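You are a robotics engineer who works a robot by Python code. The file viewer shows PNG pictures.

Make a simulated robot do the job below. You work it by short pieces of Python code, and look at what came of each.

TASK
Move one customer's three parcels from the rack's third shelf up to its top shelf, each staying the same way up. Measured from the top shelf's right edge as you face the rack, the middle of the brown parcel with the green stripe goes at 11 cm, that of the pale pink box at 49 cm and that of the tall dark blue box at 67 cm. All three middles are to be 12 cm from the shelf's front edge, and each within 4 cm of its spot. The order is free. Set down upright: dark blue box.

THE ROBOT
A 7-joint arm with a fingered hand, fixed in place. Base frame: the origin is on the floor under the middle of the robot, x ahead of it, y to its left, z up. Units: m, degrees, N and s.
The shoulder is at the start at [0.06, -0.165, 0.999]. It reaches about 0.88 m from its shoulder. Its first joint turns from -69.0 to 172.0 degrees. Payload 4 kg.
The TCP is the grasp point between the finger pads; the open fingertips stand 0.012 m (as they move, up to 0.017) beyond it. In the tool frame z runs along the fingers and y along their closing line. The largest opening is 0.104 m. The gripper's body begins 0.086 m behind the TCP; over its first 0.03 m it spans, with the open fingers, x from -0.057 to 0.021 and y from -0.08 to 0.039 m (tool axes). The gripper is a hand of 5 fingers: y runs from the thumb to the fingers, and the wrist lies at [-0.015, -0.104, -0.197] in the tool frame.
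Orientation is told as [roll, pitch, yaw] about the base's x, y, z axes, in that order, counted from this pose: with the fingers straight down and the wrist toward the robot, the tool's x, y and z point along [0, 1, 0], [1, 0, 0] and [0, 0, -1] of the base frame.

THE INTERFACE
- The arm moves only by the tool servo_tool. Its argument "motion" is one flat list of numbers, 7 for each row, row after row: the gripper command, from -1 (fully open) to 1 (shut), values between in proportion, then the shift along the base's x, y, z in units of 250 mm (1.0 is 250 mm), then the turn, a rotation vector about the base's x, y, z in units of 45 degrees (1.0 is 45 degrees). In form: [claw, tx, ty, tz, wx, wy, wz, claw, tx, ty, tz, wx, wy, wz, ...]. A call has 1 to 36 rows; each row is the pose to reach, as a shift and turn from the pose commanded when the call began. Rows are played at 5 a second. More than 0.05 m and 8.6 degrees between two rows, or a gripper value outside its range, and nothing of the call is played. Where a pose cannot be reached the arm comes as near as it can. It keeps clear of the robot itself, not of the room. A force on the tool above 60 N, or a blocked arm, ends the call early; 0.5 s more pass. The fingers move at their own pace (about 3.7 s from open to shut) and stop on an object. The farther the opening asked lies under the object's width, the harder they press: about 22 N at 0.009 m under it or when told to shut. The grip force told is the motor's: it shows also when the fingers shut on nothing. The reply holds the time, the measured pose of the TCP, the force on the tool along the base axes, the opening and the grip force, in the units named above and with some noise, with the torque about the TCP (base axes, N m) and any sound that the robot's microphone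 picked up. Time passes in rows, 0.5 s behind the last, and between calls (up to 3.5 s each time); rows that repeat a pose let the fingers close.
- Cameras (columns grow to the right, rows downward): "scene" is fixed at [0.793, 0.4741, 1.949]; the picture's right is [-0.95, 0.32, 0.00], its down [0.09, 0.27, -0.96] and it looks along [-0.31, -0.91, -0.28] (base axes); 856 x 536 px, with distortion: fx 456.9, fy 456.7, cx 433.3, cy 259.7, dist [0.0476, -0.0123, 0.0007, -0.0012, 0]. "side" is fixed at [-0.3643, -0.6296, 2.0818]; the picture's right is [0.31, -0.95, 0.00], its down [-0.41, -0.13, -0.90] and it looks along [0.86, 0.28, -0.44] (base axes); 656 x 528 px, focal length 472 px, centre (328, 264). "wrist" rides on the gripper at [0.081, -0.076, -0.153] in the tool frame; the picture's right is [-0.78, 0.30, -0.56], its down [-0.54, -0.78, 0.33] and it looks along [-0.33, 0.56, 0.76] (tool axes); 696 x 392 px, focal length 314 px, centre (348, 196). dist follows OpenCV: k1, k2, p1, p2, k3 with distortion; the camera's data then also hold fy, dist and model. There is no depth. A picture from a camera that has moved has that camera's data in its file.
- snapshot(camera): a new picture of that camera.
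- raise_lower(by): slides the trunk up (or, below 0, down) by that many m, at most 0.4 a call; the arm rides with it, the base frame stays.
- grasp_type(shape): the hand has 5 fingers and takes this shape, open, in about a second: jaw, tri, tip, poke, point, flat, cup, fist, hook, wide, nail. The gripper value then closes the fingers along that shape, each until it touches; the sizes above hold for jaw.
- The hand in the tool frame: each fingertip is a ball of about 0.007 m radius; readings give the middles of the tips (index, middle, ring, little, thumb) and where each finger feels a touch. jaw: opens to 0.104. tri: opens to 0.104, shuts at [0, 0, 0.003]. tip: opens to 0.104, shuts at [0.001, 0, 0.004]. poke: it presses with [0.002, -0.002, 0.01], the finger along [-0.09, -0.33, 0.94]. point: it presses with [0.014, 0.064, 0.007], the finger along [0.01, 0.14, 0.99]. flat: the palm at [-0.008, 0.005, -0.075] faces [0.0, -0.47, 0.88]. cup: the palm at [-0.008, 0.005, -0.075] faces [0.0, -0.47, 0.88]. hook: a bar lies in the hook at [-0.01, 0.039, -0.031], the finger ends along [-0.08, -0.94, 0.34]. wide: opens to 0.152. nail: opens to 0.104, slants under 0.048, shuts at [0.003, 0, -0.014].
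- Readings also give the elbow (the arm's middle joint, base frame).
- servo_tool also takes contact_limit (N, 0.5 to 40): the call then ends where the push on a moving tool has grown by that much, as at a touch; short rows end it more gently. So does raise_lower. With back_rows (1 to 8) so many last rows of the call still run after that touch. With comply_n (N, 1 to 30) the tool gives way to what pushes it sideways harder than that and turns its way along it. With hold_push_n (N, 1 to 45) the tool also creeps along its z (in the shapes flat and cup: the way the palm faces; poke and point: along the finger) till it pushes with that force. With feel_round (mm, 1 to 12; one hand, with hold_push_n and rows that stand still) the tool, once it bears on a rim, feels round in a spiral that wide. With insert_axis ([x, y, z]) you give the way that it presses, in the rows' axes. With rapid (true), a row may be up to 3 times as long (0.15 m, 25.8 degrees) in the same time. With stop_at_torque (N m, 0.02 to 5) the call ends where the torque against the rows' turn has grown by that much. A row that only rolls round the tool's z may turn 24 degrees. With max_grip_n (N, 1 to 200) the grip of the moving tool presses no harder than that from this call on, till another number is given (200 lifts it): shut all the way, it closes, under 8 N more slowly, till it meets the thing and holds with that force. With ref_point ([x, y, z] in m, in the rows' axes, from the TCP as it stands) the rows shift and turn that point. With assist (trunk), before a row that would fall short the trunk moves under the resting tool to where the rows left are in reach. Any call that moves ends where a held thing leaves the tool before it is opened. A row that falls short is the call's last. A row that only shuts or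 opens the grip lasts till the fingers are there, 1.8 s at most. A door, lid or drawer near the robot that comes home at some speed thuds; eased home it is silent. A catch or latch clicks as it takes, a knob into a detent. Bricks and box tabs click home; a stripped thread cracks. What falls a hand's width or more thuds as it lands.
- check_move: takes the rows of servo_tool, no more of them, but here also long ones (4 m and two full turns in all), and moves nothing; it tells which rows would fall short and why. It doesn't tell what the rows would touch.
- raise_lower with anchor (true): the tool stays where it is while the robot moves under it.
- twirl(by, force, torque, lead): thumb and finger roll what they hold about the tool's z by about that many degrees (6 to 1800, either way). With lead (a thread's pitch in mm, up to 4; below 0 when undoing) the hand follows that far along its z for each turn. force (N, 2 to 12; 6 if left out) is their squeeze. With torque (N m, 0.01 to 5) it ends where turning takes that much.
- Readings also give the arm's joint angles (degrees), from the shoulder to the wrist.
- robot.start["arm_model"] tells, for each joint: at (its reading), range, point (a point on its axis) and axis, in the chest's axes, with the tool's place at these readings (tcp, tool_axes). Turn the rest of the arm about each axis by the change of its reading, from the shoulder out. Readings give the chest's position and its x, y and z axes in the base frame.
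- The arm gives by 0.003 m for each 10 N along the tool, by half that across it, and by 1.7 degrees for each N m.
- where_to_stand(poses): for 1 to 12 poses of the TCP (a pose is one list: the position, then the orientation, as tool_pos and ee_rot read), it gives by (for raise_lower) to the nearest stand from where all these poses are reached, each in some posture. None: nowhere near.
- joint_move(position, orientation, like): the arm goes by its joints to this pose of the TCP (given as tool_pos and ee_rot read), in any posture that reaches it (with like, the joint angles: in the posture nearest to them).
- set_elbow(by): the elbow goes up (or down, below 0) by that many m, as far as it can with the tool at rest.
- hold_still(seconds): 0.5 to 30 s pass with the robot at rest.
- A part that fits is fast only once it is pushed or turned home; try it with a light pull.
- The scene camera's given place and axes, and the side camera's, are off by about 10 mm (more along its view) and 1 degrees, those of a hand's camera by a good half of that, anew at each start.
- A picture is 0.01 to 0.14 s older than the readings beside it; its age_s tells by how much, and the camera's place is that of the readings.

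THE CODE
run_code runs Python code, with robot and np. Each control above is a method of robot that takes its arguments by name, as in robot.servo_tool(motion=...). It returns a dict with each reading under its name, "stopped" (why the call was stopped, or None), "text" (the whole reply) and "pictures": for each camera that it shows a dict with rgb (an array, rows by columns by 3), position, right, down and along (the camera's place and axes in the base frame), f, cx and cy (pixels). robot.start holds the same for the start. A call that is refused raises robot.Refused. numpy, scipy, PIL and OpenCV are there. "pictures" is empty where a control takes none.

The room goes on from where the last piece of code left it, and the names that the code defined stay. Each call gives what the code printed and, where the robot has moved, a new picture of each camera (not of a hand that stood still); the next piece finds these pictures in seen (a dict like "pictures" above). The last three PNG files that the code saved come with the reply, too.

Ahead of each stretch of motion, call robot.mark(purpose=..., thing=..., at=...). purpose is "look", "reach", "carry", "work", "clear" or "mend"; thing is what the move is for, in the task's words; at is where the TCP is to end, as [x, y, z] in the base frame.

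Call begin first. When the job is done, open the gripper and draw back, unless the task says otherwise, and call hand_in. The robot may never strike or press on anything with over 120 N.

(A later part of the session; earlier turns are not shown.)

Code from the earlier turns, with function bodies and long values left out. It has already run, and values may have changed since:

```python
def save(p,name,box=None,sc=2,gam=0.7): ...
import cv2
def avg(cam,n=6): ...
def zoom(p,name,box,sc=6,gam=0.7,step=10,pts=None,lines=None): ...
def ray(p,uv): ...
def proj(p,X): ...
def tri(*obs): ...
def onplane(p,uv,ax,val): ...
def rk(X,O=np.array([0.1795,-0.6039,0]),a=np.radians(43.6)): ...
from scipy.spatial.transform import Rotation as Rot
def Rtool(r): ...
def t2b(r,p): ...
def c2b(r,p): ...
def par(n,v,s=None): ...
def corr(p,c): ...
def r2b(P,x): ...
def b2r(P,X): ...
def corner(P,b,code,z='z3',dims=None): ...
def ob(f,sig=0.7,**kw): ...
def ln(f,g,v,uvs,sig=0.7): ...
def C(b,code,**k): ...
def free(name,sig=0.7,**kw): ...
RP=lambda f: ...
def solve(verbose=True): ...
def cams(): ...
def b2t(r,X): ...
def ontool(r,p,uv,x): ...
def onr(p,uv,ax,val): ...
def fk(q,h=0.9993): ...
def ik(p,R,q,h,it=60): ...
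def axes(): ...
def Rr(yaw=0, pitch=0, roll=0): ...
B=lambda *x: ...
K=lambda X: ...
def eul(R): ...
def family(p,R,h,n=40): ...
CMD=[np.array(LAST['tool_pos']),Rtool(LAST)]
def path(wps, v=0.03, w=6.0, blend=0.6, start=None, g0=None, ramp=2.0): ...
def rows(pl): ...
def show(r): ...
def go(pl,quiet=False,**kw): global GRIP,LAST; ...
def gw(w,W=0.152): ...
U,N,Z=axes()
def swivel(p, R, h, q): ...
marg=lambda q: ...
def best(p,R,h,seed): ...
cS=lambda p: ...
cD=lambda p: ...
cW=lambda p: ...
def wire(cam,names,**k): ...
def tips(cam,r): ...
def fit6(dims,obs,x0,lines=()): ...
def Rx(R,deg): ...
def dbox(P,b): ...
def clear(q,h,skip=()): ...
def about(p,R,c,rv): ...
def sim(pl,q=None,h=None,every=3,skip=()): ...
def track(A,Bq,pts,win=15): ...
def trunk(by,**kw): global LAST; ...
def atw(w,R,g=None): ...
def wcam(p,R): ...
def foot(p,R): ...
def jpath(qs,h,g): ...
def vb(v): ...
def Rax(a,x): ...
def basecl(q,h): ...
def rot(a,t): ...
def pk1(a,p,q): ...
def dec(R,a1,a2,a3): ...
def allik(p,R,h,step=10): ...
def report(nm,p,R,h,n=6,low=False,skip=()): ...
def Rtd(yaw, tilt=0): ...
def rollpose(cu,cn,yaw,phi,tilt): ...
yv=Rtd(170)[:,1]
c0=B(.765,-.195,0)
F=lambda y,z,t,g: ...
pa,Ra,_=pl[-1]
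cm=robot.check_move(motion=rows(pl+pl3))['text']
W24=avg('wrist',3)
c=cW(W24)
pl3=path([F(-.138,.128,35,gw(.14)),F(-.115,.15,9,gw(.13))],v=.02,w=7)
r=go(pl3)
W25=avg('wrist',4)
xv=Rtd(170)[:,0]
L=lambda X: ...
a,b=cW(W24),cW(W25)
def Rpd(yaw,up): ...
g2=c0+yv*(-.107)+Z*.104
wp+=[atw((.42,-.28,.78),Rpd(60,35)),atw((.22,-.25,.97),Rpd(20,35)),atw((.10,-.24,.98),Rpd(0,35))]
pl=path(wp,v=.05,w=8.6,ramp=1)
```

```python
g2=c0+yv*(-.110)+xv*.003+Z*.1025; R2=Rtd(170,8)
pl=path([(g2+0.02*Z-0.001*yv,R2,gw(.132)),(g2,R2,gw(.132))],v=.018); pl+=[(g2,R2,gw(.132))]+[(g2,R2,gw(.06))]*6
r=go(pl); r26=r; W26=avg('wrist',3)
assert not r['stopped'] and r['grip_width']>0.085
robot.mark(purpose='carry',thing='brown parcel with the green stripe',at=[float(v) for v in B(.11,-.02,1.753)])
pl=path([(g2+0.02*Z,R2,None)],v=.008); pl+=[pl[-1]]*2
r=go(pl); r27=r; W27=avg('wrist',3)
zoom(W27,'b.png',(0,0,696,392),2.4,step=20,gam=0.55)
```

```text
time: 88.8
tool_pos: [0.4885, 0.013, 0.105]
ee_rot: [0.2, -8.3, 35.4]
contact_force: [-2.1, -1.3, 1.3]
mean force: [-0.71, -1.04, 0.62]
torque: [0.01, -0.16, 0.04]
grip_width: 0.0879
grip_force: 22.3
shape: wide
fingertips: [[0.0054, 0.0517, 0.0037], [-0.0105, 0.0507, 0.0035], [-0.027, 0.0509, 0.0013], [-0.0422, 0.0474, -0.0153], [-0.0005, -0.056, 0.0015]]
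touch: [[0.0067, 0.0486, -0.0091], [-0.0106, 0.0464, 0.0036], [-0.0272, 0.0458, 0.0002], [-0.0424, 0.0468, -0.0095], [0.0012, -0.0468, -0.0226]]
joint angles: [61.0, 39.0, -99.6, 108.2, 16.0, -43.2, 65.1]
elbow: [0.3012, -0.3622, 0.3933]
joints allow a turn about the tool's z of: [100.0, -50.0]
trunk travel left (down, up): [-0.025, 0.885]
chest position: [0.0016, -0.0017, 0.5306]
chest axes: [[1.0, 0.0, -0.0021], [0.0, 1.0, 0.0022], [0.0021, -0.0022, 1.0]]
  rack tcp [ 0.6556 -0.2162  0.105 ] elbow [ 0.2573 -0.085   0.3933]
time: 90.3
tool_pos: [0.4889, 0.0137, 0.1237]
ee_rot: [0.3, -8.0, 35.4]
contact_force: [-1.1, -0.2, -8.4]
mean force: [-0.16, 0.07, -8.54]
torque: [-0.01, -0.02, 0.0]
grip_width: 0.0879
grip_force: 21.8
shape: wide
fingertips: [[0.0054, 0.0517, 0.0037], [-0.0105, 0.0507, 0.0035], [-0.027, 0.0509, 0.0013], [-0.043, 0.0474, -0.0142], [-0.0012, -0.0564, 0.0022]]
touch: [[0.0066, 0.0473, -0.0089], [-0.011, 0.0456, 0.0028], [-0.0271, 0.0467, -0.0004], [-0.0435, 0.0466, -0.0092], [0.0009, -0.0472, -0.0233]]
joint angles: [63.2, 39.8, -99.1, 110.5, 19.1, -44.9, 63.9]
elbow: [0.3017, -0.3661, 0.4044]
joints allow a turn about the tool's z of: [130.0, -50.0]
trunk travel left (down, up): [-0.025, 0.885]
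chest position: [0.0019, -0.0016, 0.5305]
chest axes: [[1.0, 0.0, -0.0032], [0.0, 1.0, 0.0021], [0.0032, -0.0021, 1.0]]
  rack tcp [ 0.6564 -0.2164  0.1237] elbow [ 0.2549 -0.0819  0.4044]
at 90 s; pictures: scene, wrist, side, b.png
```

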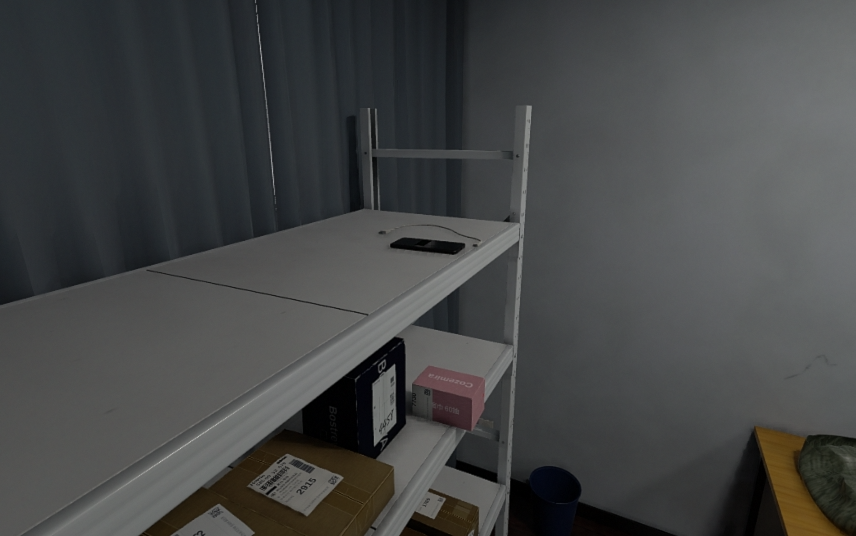

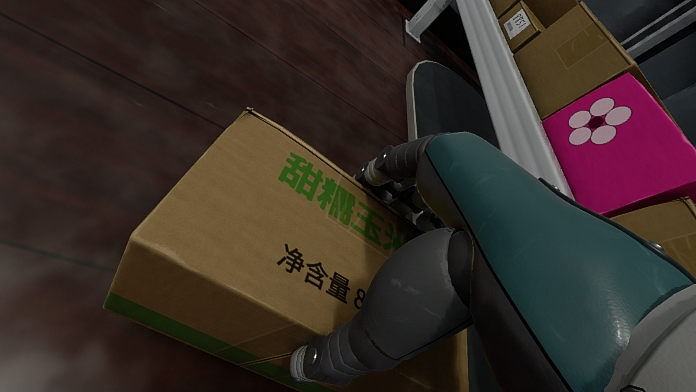

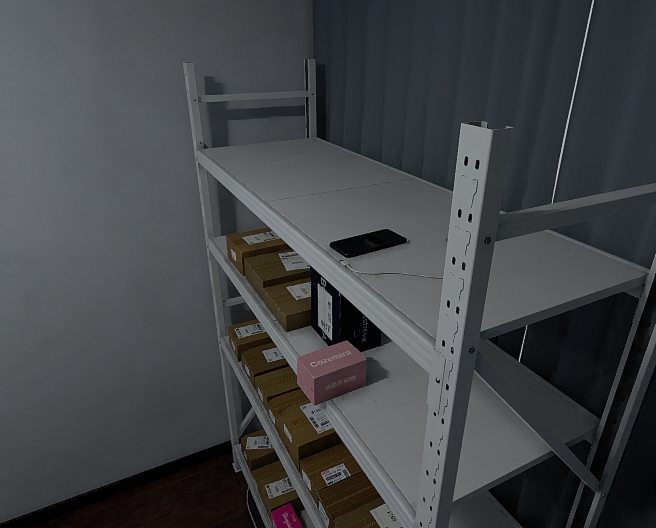

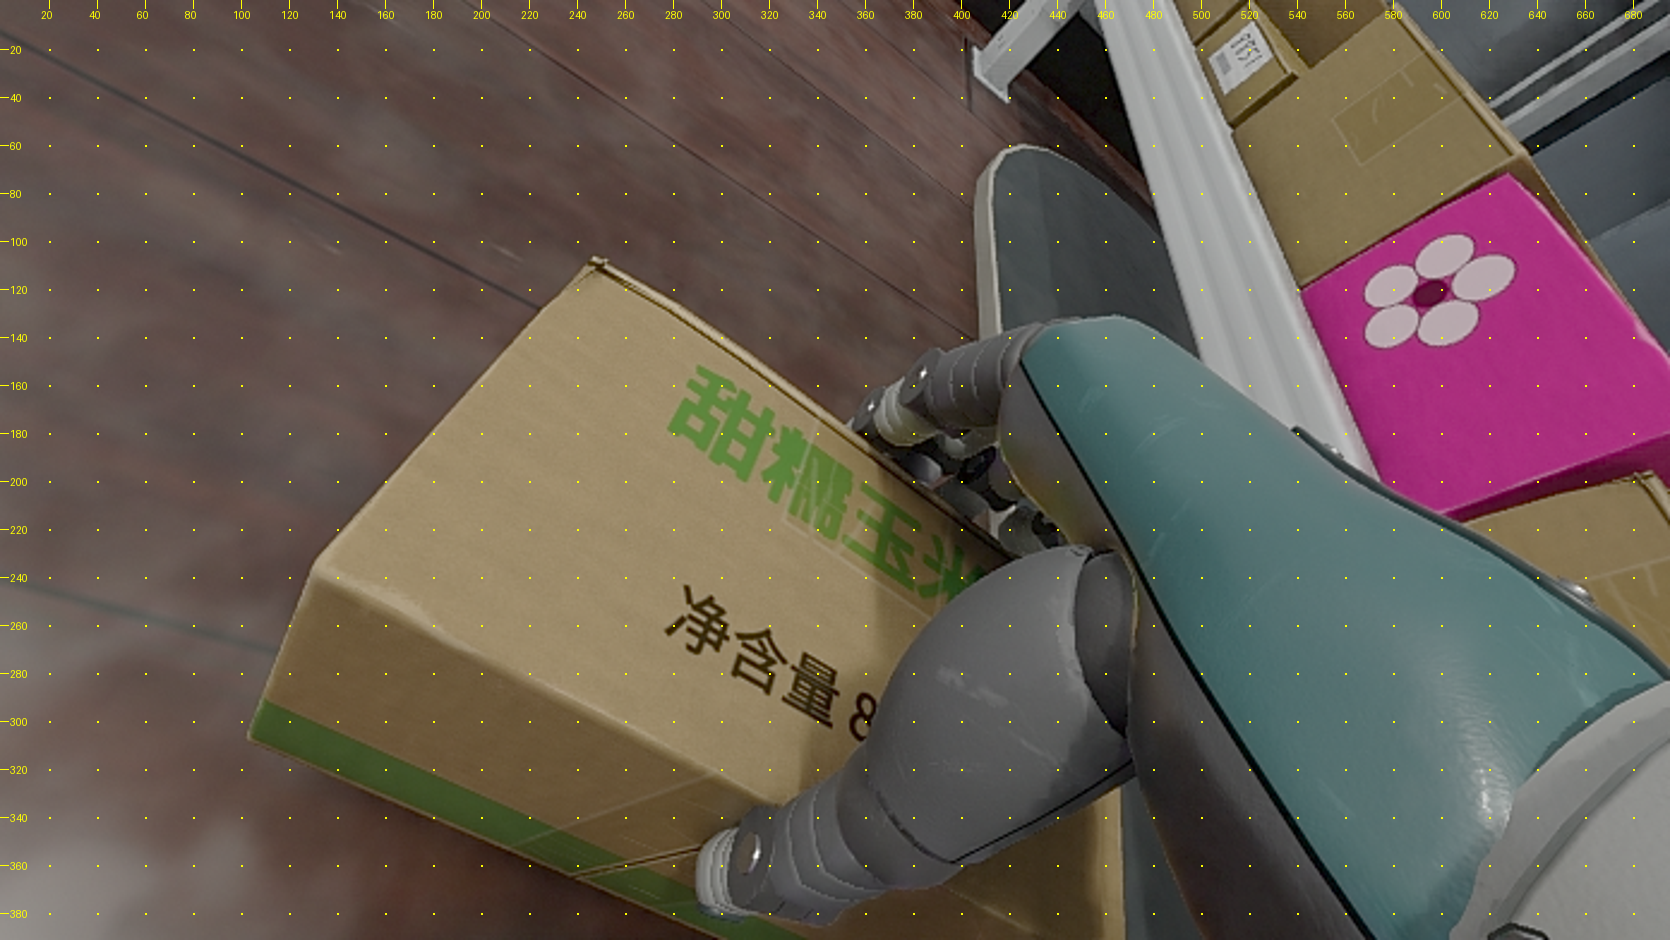

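```python
pl=path([(B(.68,-.22,.14),Rpd(80,-60),None),(B(.72,-.225,.145),Rpd(80,-30),None)],v=.02,w=4.5,ramp=3); pl+=[pl[-1]]*2
cm=robot.check_move(motion=rows(pl))['text']; assert cm.startswith('every'),cm
r=go(pl); r28=r; W28=avg('wrist',3)
tq=[(300,175),(335,200),(380,228),(290,258),(340,285),(360,298)]
def track(A,Bq,pts,win=21):
    def g(p):
        a=np.log(np.clip(p['rgb'],0,255)[...,0]+5).astype(np.float32); a=a-cv2.GaussianBlur(a,(0,0),6); a=a/np.sqrt(cv2.GaussianBlur(a*a,(0,0),8)+1e-3); return np.clip(128+50*a,0,255).astype(np.uint8)
    p0=np.array(pts,np.float32)[:,None]
    p1,st,er=cv2.calcOpticalFlowPyrLK(g(A),g(Bq),p0,None,winSize=(win,win),maxLevel=2)
    return np.round((p1-p0)[:,0].astype(float),2).tolist()
print(track(W27,W28,tq))
zoom(W28,'b.png',(0,0,696,392),2.4,step=20,gam=0.55)
```

```text
time: 94.2
tool_pos: [0.5271, 0.0629, 0.1457]
ee_rot: [-0.5, -59.7, 35.6]
contact_force: [0.4, -0.9, -7.7]
mean force: [-0.31, -0.2, -8.33]
torque: [-0.16, 0.26, 0.02]
grip_width: 0.088
grip_force: 21.7
shape: wide
fingertips: [[0.0053, 0.05, 0.0042], [-0.0111, 0.0495, 0.0038], [-0.0271, 0.05, 0.0006], [-0.043, 0.0474, -0.0142], [-0.0009, -0.0592, 0.0013]]
touch: [[0.0064, 0.0456, -0.0083], [-0.0111, 0.0446, 0.0037], [-0.0275, 0.0452, 0.0003], -, [-0.0002, -0.0478, -0.0242]]
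joint angles: [22.9, 31.9, -68.6, 93.0, -99.3, -31.8, 134.8]
elbow: [0.1839, -0.3305, 0.2596]
joints allow a turn about the tool's z of: [30.0, -140.0]
trunk travel left (down, up): [-0.025, 0.885]
chest position: [0.0013, -0.0011, 0.5309]
chest axes: [[1.0, 0.0, -0.0027], [0.0, 1.0, 0.0018], [0.0027, -0.0018, 1.0]]
  rack tcp [ 0.7182 -0.2239  0.1457] elbow [ 0.1972 -0.1907  0.2596]
[[-2.39, 3.76], [-1.71, 3.21], [-1.13, 2.11], [-1.36, 3.91], [-0.45, 3.35], [-0.01, 2.96]]
at 94 s; pictures: scene, wrist, side, b.png
```

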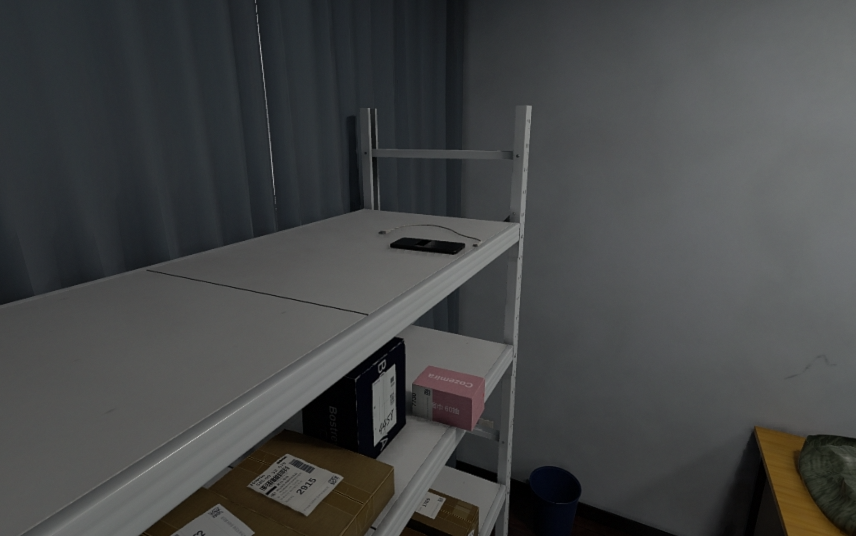

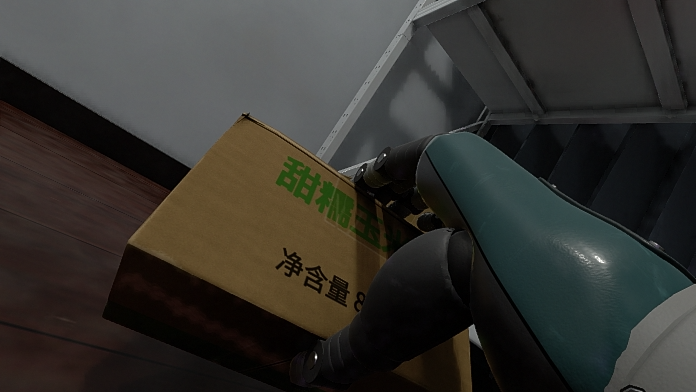

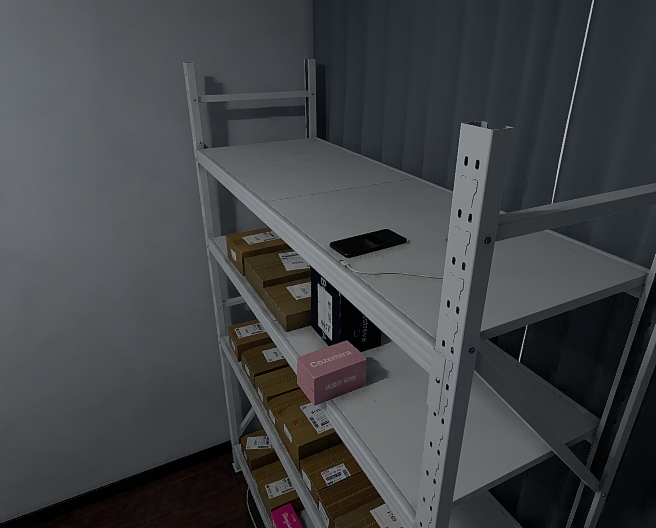

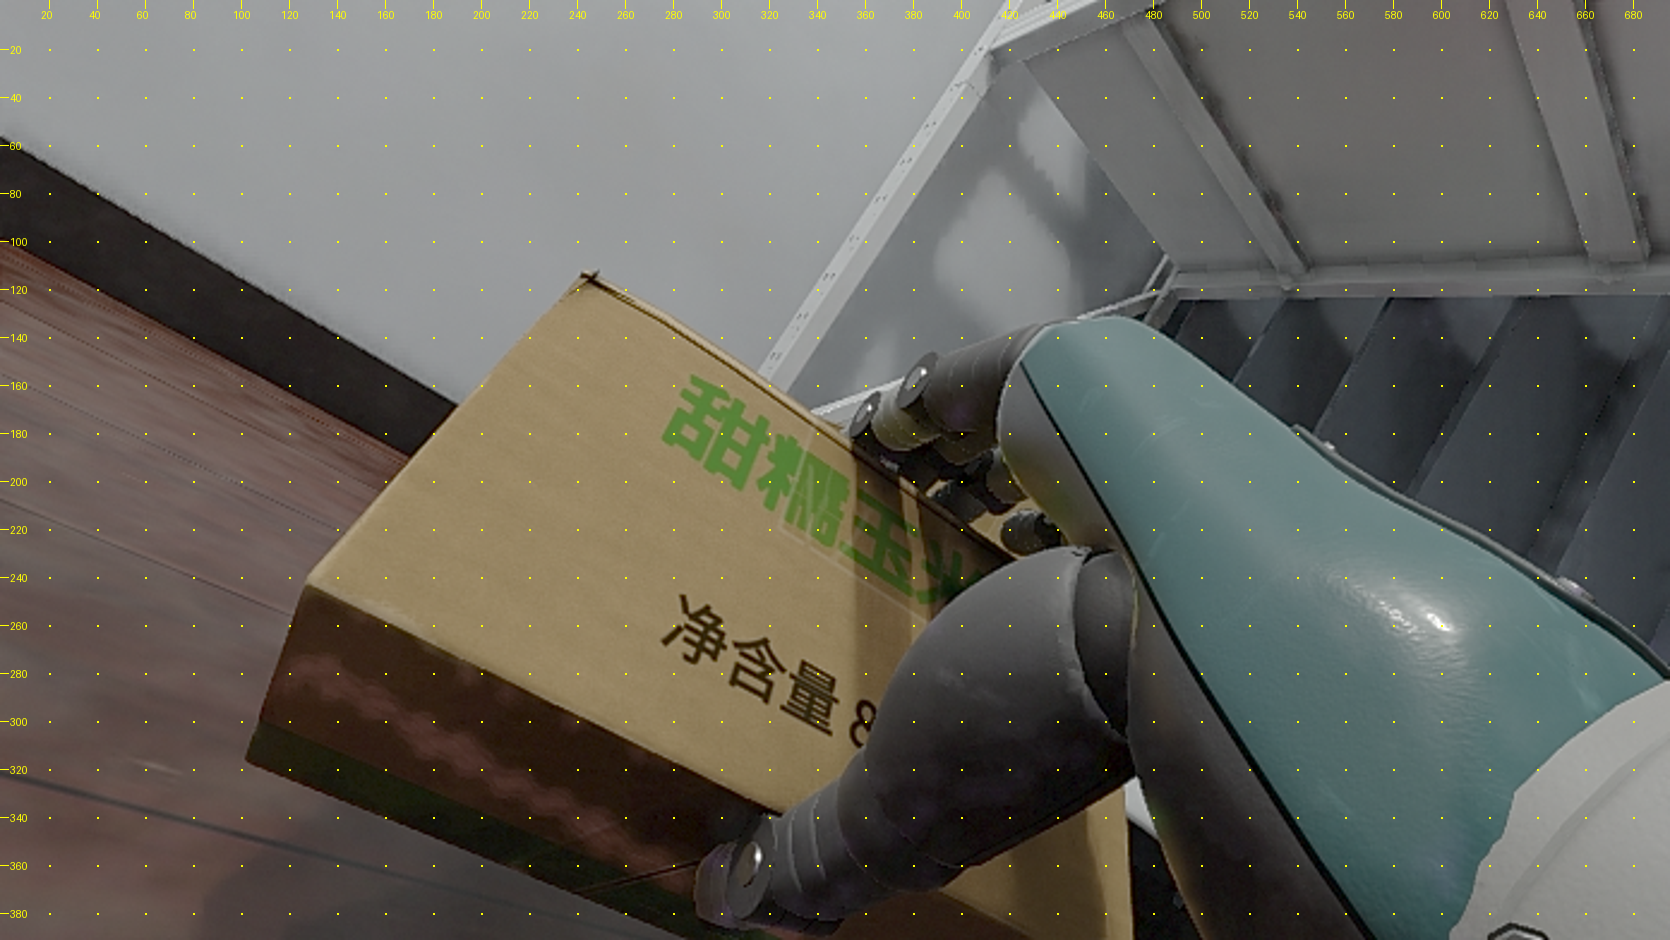

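```python
wp=[atw((.53,-.25,.24),Rpd(80,5)),atw((.52,-.25,.50),Rpd(80,38)),atw((.45,-.27,.74),Rpd(66,38))]
pl=path(wp,v=.032,w=4.5,ramp=4,blend=1.5); print(len(pl))
cm=robot.check_move(motion=rows(pl))['text']; assert cm.startswith('every'),cm
r=go(pl); r29=r; W29=avg('wrist',3); print(track(W28,W29,tq))
def boxpts(p,R): return np.array([K(p+R@[x,y,z]) for x in(-.095,.095) for y,z in[(.046,-.009),(-.048,-.024),(-.066,.095),(.028,.11)]])
pl=path([atw((.27,-.305,.94),Rpd(32,38)),atw((.095,-.275,.98),Rpd(0,38))],v=.03,w=4.5,ramp=4,blend=1.5)
print(len(pl),max(boxpts(p,R)[:,1].max() for p,R,g in pl),boxpts(*pl[-1][:2])); sim(pl); print(robot.check_move(motion=rows(pl))['text'][:200])
```

```text
31
time: 101.5
tool_pos: [0.3841, -0.0507, 0.9442]
ee_rot: [179.4, -52.2, -158.3]
contact_force: [-0.9, -0.2, -9.4]
torque: [-0.14, 0.32, 0.03]
grip_width: 0.0881
grip_force: 21.8
shape: wide
fingertips: [[0.005, 0.0502, 0.0044], [-0.0112, 0.0491, 0.0047], [-0.0263, 0.0484, 0.0001], [-0.0421, 0.0458, -0.0145], [-0.0009, -0.0592, 0.0013]]
touch: [[0.006, 0.046, -0.0082], [-0.011, 0.0438, 0.004], [-0.0271, 0.0455, -0.0002], [-0.042, 0.0449, -0.008], [0.0017, -0.0483, -0.024]]
joint angles: [84.9, 28.4, -35.5, 127.3, -35.9, -49.2, 78.0]
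elbow: [0.3636, -0.3167, 0.5215]
joints allow a turn about the tool's z of: [100.0, -100.0]
trunk travel left (down, up): [-0.025, 0.885]
chest position: [0.0015, -0.0011, 0.53]
chest axes: [[1.0, 0.0, -0.0029], [0.0, 1.0, 0.0021], [0.0029, -0.0021, 1.0]]
  rack tcp [ 0.5369 -0.2455  0.9442] elbow [ 0.3336 -0.0728  0.5215]
[[0.77, -0.88], [0.44, -0.4], [0.26, 0.14], [0.41, -1.12], [0.15, -0.49], [-0.15, -0.34]]
22 -0.06828192665130622 [[ 0.015  -0.2192  1.2139]
 [ 0.015  -0.1732  1.1306]
 [ 0.015  -0.0683  1.1897]
 [ 0.015  -0.1143  1.273 ]
 [ 0.205  -0.2192  1.2139]
 [ 0.205  -0.1732  1.1306]
 [ 0.205  -0.0683  1.1897]
 [ 0.205  -0.1143  1.273 ]]
0 [ 84.  29. -35. 127. -37. -49.  78.] e0.0001 tcp [ 0.537 -0.246  0.946] elb [ 0.33 -0.07  0.52] (0.2, 'elbow', 'shelf1') (0.221, 'shelf2')
3 [ 93.  33. -35. 127. -27. -53.  71.] e0.0000 tcp [ 0.498 -0.244  0.983] elb [ 0.31 -0.07  0.56] (0.174, 'fore', 'shelf2') (0.218, 'shelf2')
6 [107.  39. -34. 123. -13. -57.  60.] e0.0000 tcp [ 0.435 -0.241  1.043] elb [ 0.26 -0.07  0.62] (0.126, 'elbow', 'shelf2') (0.207, 'shelf2')
9 [120.  43. -36. 115.  -3. -58.  49.] e0.0000 tcp [ 0.372 -0.237  1.102] elb [ 0.22 -0.09  0.67] (0.099, 'elbow', 'shelf2') (0.203, 'shelf2')
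12 [130.  47. -38. 108.   5. -55.  38.] e0.0000 tcp [ 0.302 -0.228  1.144] elb [ 0.18 -0.1   0.7 ] (0.091, 'elbow', 'shelf2') (0.204, 'shelf2')
15 [138.  54. -40. 103.  12. -52.  25.] e0.0000 tcp [ 0.221 -0.21   1.163] elb [ 0.13 -0.12  0.7 ] (0.095, 'elbow', 'shelf2') (0.194, 'shelf2')
18 [145.  59. -43.  96.  19. -47.  11.] e0.0000 tcp [ 0.141 -0.191  1.178] elb [ 0.09 -0.13  0.69] (0.101, 'elbow', 'post') (0.187, 'shelf2')
21 [148.  60. -44.  93.  21. -45.   5.] e0.0000 tcp [ 0.11  -0.184  1.183] elb [ 0.08 -0.13  0.69] (0.102, 'elbow', 'post') (0.171, 'post')
every row is in reach
fingertips at the last pose, as now bent (base frame): [[0.11, -0.375, 1.227], [0.1, -0.388, 1.226], [0.087, -0.397, 1.223], [0.069, -0.401, 1.212], [0.152, -0.426, 1.138]]
at 102 s; pictures: scene, wrist, side
```

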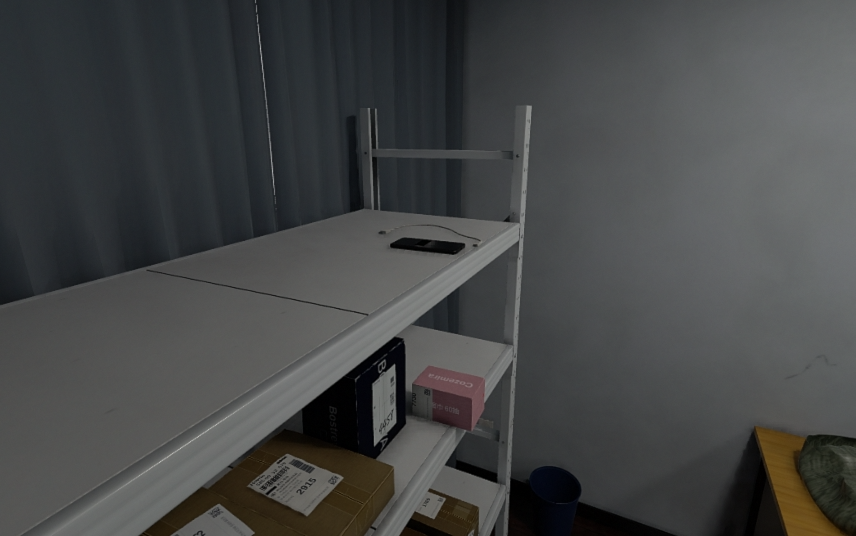

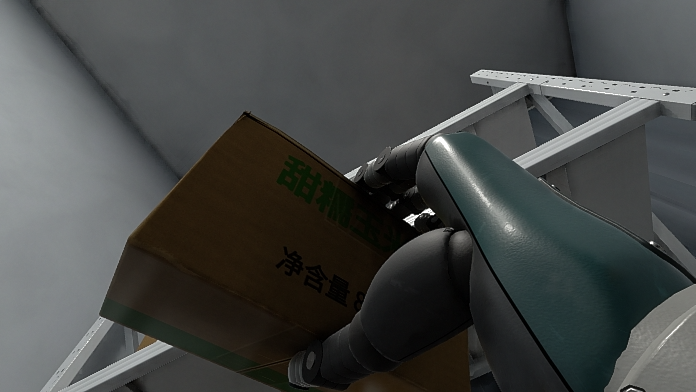

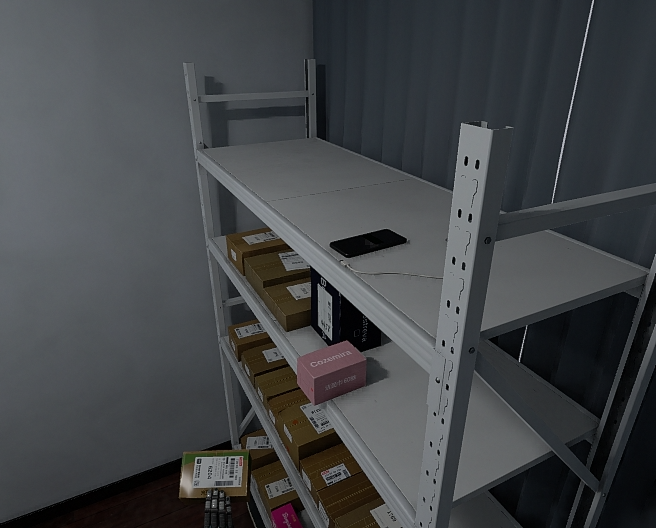

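```python
r=go(pl,True); r30=r; W30=avg('wrist',3); print(track(W29,W30,tq),K(r['elbow']))
assert not r['stopped'] and K(r['elbow'])[1]<-0.095 and K(r['elbow'])[0]<0.2
r=trunk(0.21); r31=r; W31=avg('wrist',3); print(track(W30,W31,tq))
```

```text
t 107.3 tcp [ 0.1092 -0.1816  1.1839] F [0.4, 0.5, -8.5] T [0.22, 0.24, 0.0] w 0.088 22.2 q [148.3, 59.4, -44.2, 92.8, 21.2, -45.0, 5.3]
[[-0.16, 0.23], [-0.13, 0.22], [-0.04, 0.2], [0.17, 0.32], [0.18, 0.24], [0.24, 0.22]] [ 0.0851 -0.1333  0.6944]
time: 110.4
tool_pos: [0.1263, -0.399, 1.3932]
ee_rot: [179.7, -52.2, 135.5]
contact_force: [-0.4, -0.3, -8.1]
torque: [0.24, 0.27, -0.03]
grip_width: 0.088
grip_force: 21.8
shape: wide
fingertips: [[0.0061, 0.0504, 0.005], [-0.0112, 0.0491, 0.0047], [-0.0263, 0.0484, 0.0001], [-0.0431, 0.0449, -0.0126], [-0.0009, -0.0592, 0.0013]]
touch: [[0.0068, 0.0457, -0.0084], [-0.0111, 0.0447, 0.0042], [-0.0273, 0.0434, 0.0008], [-0.0418, 0.0442, -0.0075], [0.0011, -0.0486, -0.024]]
joint angles: [148.0, 59.1, -43.5, 92.8, 21.2, -45.3, 4.8]
elbow: [0.1461, -0.4511, 0.9041]
trunk travel left (down, up): [-0.235, 0.675]
chest position: [0.001, -0.0027, 0.7394]
chest axes: [[1.0, 0.0, -0.0008], [0.0, 1.0, 0.0043], [0.0008, -0.0043, 1.0]]
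  rack tcp [ 0.108  -0.1833  1.3932] elbow [ 0.085  -0.1326  0.9041]
[[0.13, -0.32], [-0.02, -0.19], [-0.36, 0.0], [0.08, -0.29], [-0.17, -0.12], [-0.26, 0.02]]
at 110 s; pictures: scene, wrist, side
```

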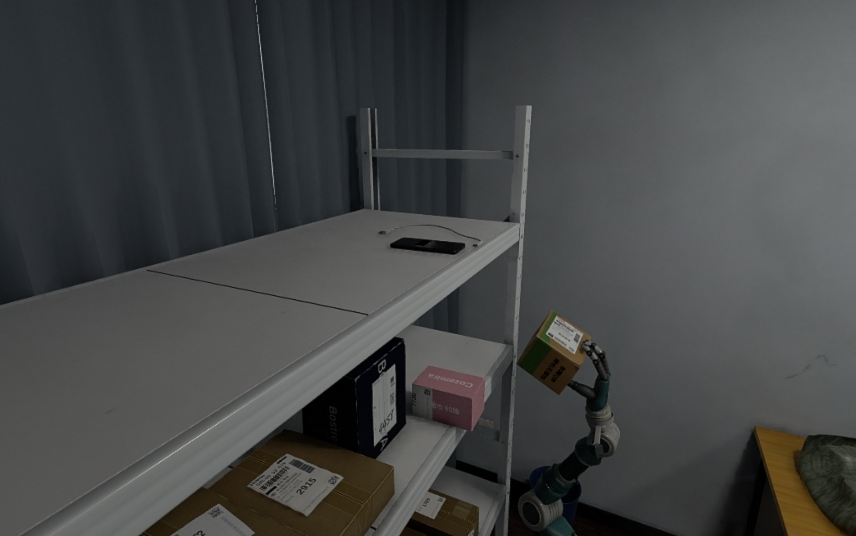

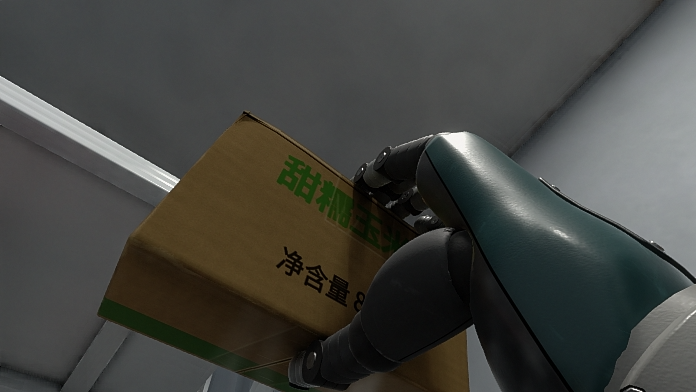

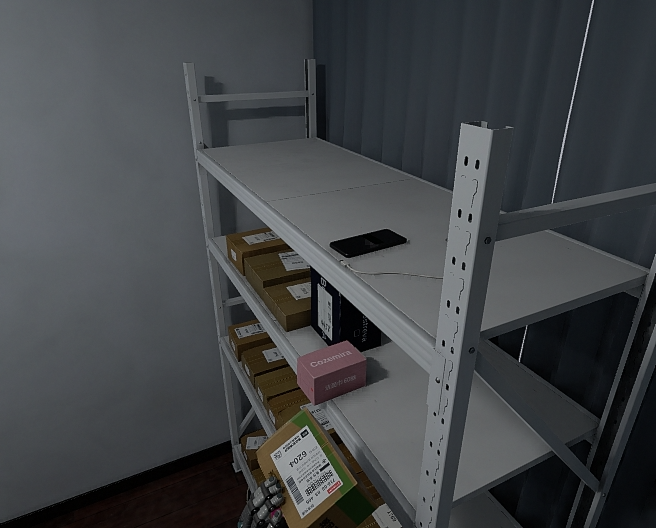

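```python
r=trunk(0.40); r32=r; W32=avg('wrist',3); print(track(W31,W32,tq))
S32=avg('scene',3); D32=avg('side',3)
zoom(S32,'a.png',(490,150,660,290),8)
zoom(D32,'b.png',(240,230,440,400),6)
```

```text
time: 116.0
tool_pos: [0.1273, -0.3998, 1.793]
ee_rot: [179.8, -52.1, 135.3]
contact_force: [0.8, 1.0, -7.7]
torque: [0.24, 0.28, 0.01]
grip_width: 0.0877
grip_force: 21.5
shape: wide
fingertips: [[0.0048, 0.0493, 0.004], [-0.0112, 0.0491, 0.0047], [-0.0263, 0.0484, 0.0001], [-0.0431, 0.0443, -0.0121], [-0.0009, -0.0592, 0.0013]]
touch: [[0.0063, 0.0461, -0.008], [-0.0105, 0.0441, 0.0038], [-0.0275, 0.0448, 0.0004], [-0.0412, 0.0444, -0.0085], [0.001, -0.0476, -0.0242]]
joint angles: [148.0, 59.0, -43.5, 93.0, 21.1, -45.4, 4.9]
elbow: [0.1444, -0.4492, 1.307]
trunk travel left (down, up): [-0.635, 0.275]
chest position: [-0.0003, -0.004, 1.1393]
chest axes: [[1.0, 0.0, -0.0008], [0.0, 1.0, 0.0043], [0.0008, -0.0043, 1.0]]
  rack tcp [ 0.1082 -0.1821  1.793 ] elbow [ 0.0851 -0.1351  1.307 ]
[[1.15, -0.53], [0.86, -0.24], [0.5, 0.07], [0.83, -0.37], [0.53, -0.08], [0.3, 0.03]]
at 116 s; pictures: scene, wrist, side, a.png, b.png
```

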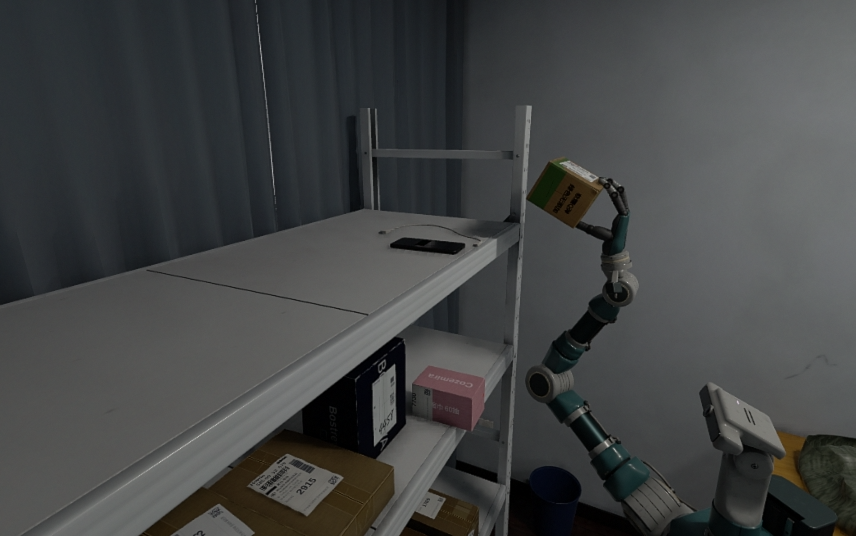

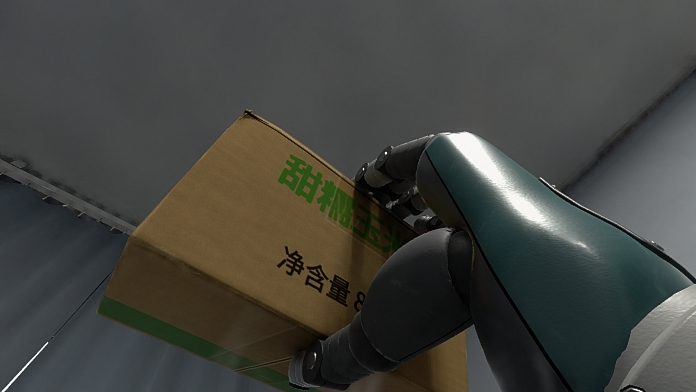

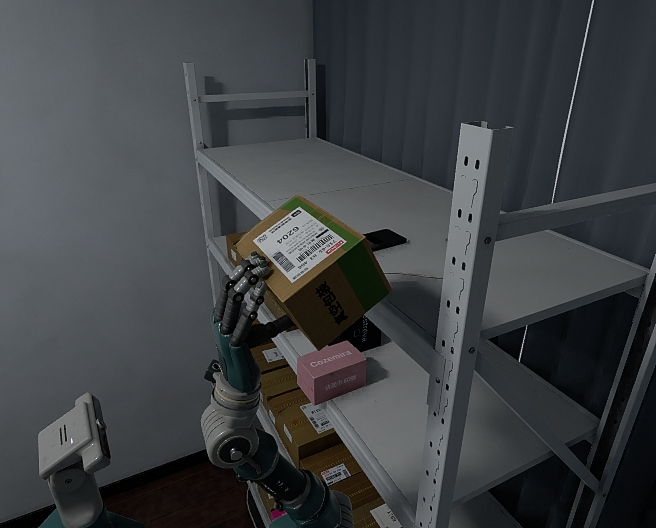

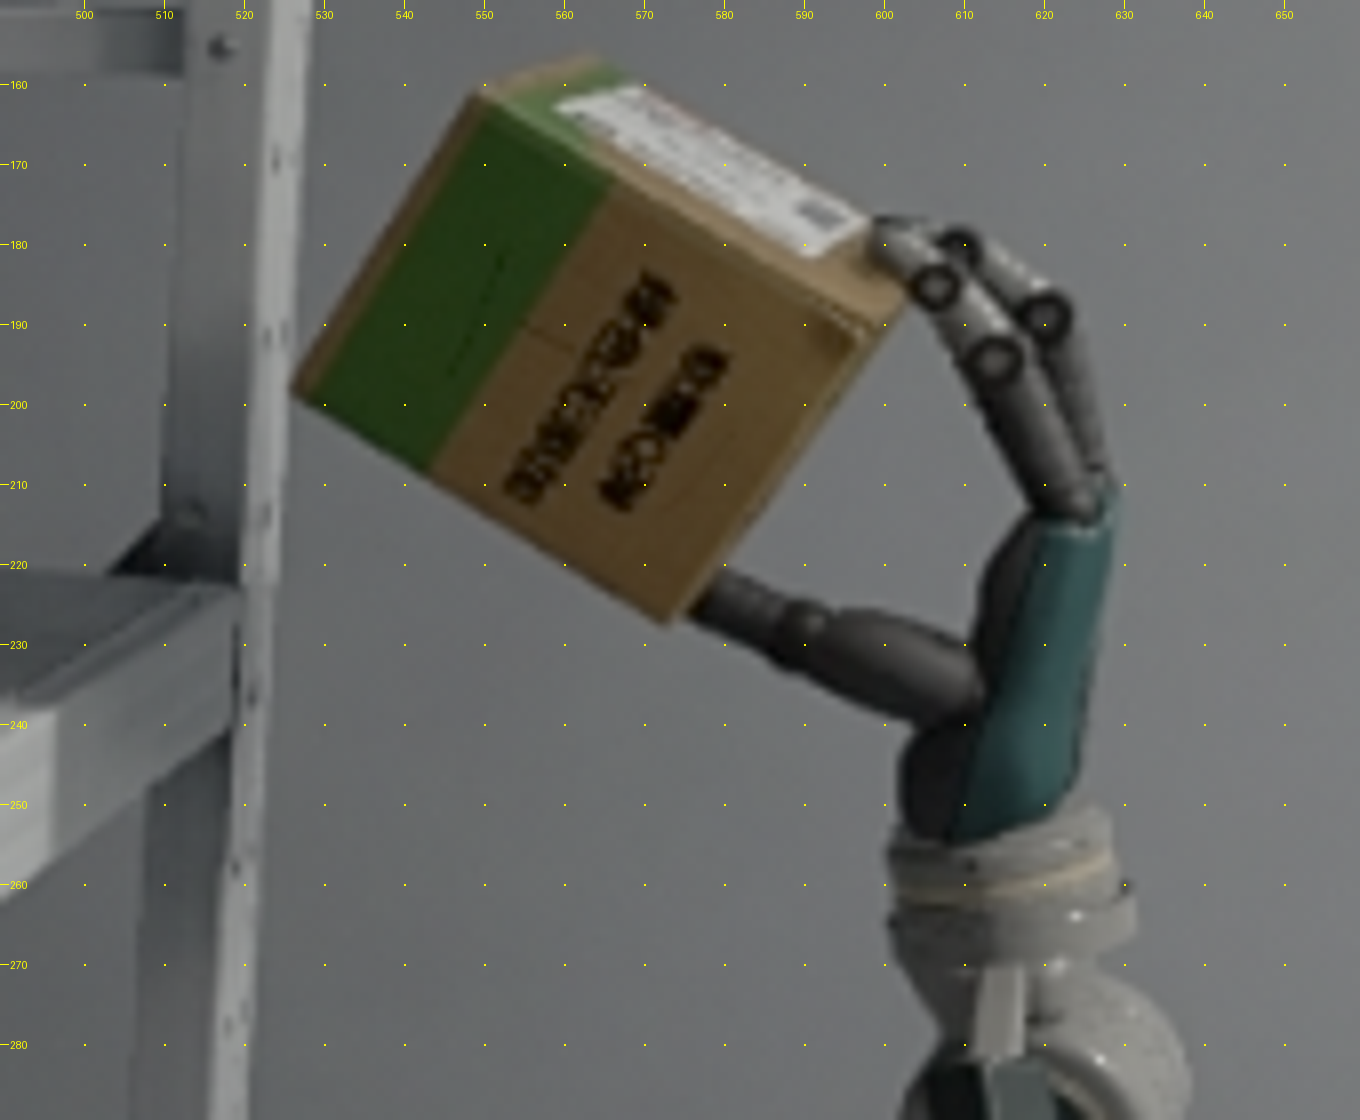

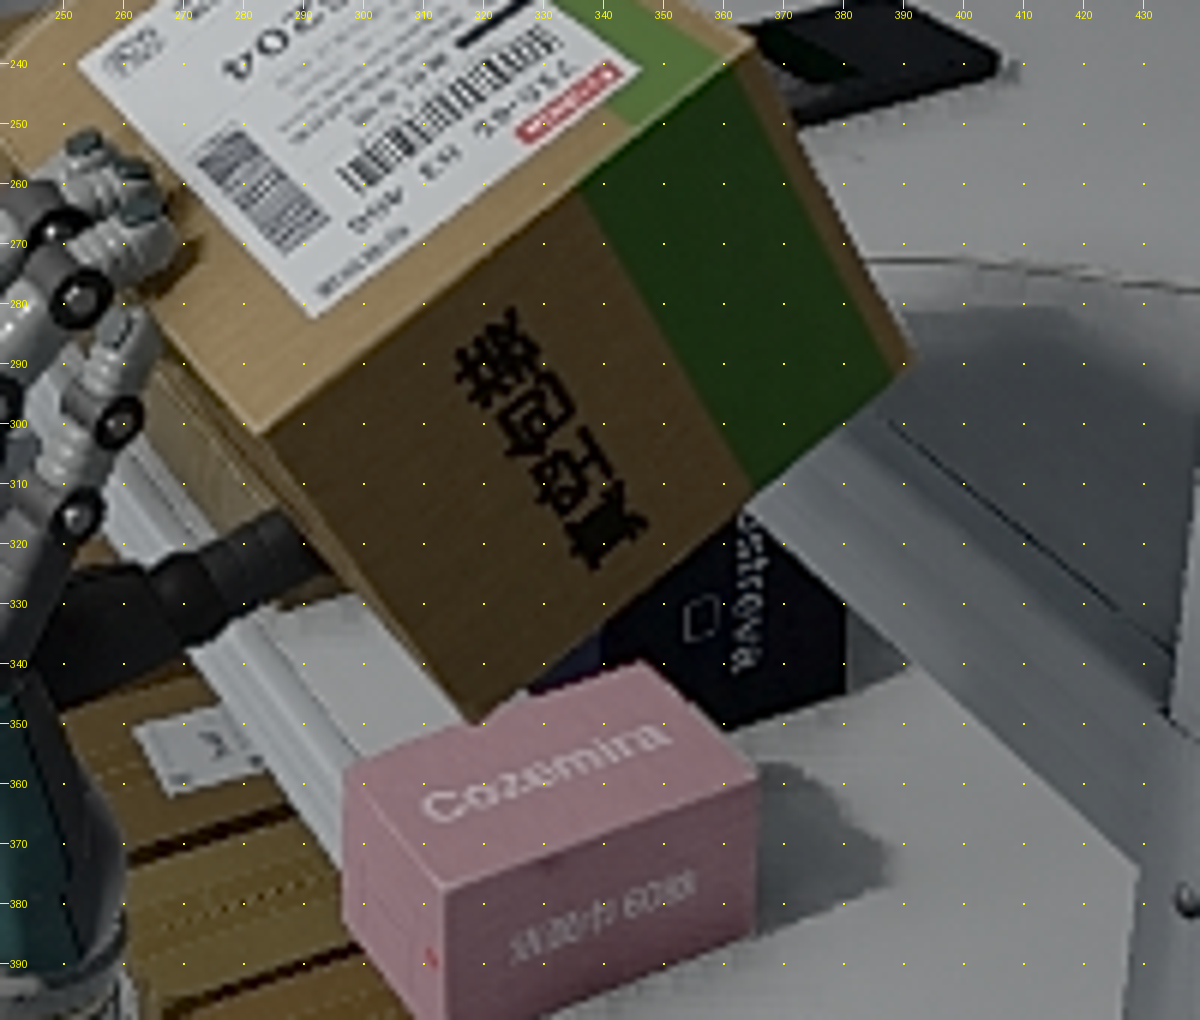

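```python
s,d=cS(S32),cD(D32)
dmB=(.182,.118,.094)
x=fit6(dmB,[(s,'TBL',(548.7,160.5)),(s,'TBR',(563.5,155.8)),(s,'TFL',(598.3,191.5)),(s,'BFL',(573,228)),(s,'BBL',(525.3,198.5)),(d,'TFR',(282.5,302)),(d,'TBR',(365,236.5)),(d,'BBR',(392.5,289)),(d,'BFR',(318,350.5)),(d,'TBL',(297.5,195))],[.11,-.14,1.81,.5,0,0])
Rbox=np.stack([vb(v) for v in Rot.from_rotvec(x[3:]).as_matrix().T],1)
print('centre in tool',b2t(r32,B(x[:3])),'axes in tool\n',Rtool(r32).T@Rbox)
print('tips S',tips(s,r32),'\ntips D',tips(d,r32))
print('cmd',K(CMD[0]))
```

```text
centre [ 0.1075 -0.1394  1.8101] rot(u,n,z) [28.4741 -0.312  -0.9002] rms 0.7474557537313921
  BFL [ 0.1981 -0.1704  1.7408]
  BFR [ 0.0161 -0.1674  1.7405]
  BBL [ 0.1997 -0.0667  1.7971]
  BBR [ 0.0177 -0.0637  1.7968]
centre in tool [-0.0006 -0.0127  0.0441] axes in tool
 [[ 0.9998  0.0164 -0.008 ]
 [ 0.0106 -0.1637  0.9865]
 [-0.0148  0.9864  0.1638]]
tips S [[601.3554 180.7471]
 [601.9464 179.8656]
 [604.1323 180.7742]
 [607.8252 184.9324]
 [567.9389 217.2827]] 
tips D [[255.1651 257.7827]
 [259.9752 262.4059]
 [261.8955 270.2902]
 [261.6558 285.2918]
 [305.0834 306.9795]]
cmd [ 0.11   -0.1838  1.7932]
at 116 s; pictures: none, as the robot has not moved
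```

```python
pb=B(.114,-.0235,1.7565); Rpl=Rpd(-0.8,9)
pl=path([(B(.117,-.075,1.785),Rpd(-.8,28),None),(B(.115,-.027,1.770),Rpd(-.8,13),None),(pb+0.005*Z,Rpl,None),(pb,Rpl,None)],v=.016,w=3,ramp=3,blend=.5); pl+=[pl[-1]]*3
cm=robot.check_move(motion=rows(pl))['text']; assert cm.startswith('every'),cm
r=go(pl); r33=r
S33=avg('scene',3); D33=avg('side',3)
zoom(S33,'a.png',(440,160,610,300),8)
zoom(D33,'b.png',(280,220,480,390),6)
```

```text
time: 120.2
tool_pos: [0.2427, -0.5092, 1.7565]
ee_rot: [-180.0, -80.9, 134.4]
contact_force: [-0.9, 0.2, -7.5]
mean force: [-1.34, 0.54, -7.05]
torque: [0.28, 0.18, 0.01]
grip_width: 0.0878
grip_force: 22.6
shape: wide
fingertips: [[0.0063, 0.051, 0.0047], [-0.0112, 0.0491, 0.0047], [-0.0263, 0.0484, 0.0001], [-0.0431, 0.0443, -0.0121], [-0.0001, -0.0581, 0.0002]]
touch: [[0.0063, 0.0471, -0.0079], [-0.0105, 0.0436, 0.0038], [-0.0264, 0.0451, -0.0003], [-0.0414, 0.0447, -0.0078], [0.0011, -0.0477, -0.0239]]
joint angles: [147.0, 57.2, -47.3, 79.3, 22.0, -60.5, 2.5]
elbow: [0.1561, -0.4424, 1.3116]
joints allow a turn about the tool's z of: [120.0, -80.0]
trunk travel left (down, up): [-0.635, 0.275]
chest position: [-0.0006, -0.004, 1.1393]
chest axes: [[1.0, -0.0001, -0.0006], [0.0001, 1.0, 0.0042], [0.0006, -0.0042, 1.0]]
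  rack tcp [ 0.1117 -0.0231  1.7565] elbow [ 0.0982 -0.1316  1.3116]
at 120 s; pictures: scene, wrist, side, a.png, b.png
```

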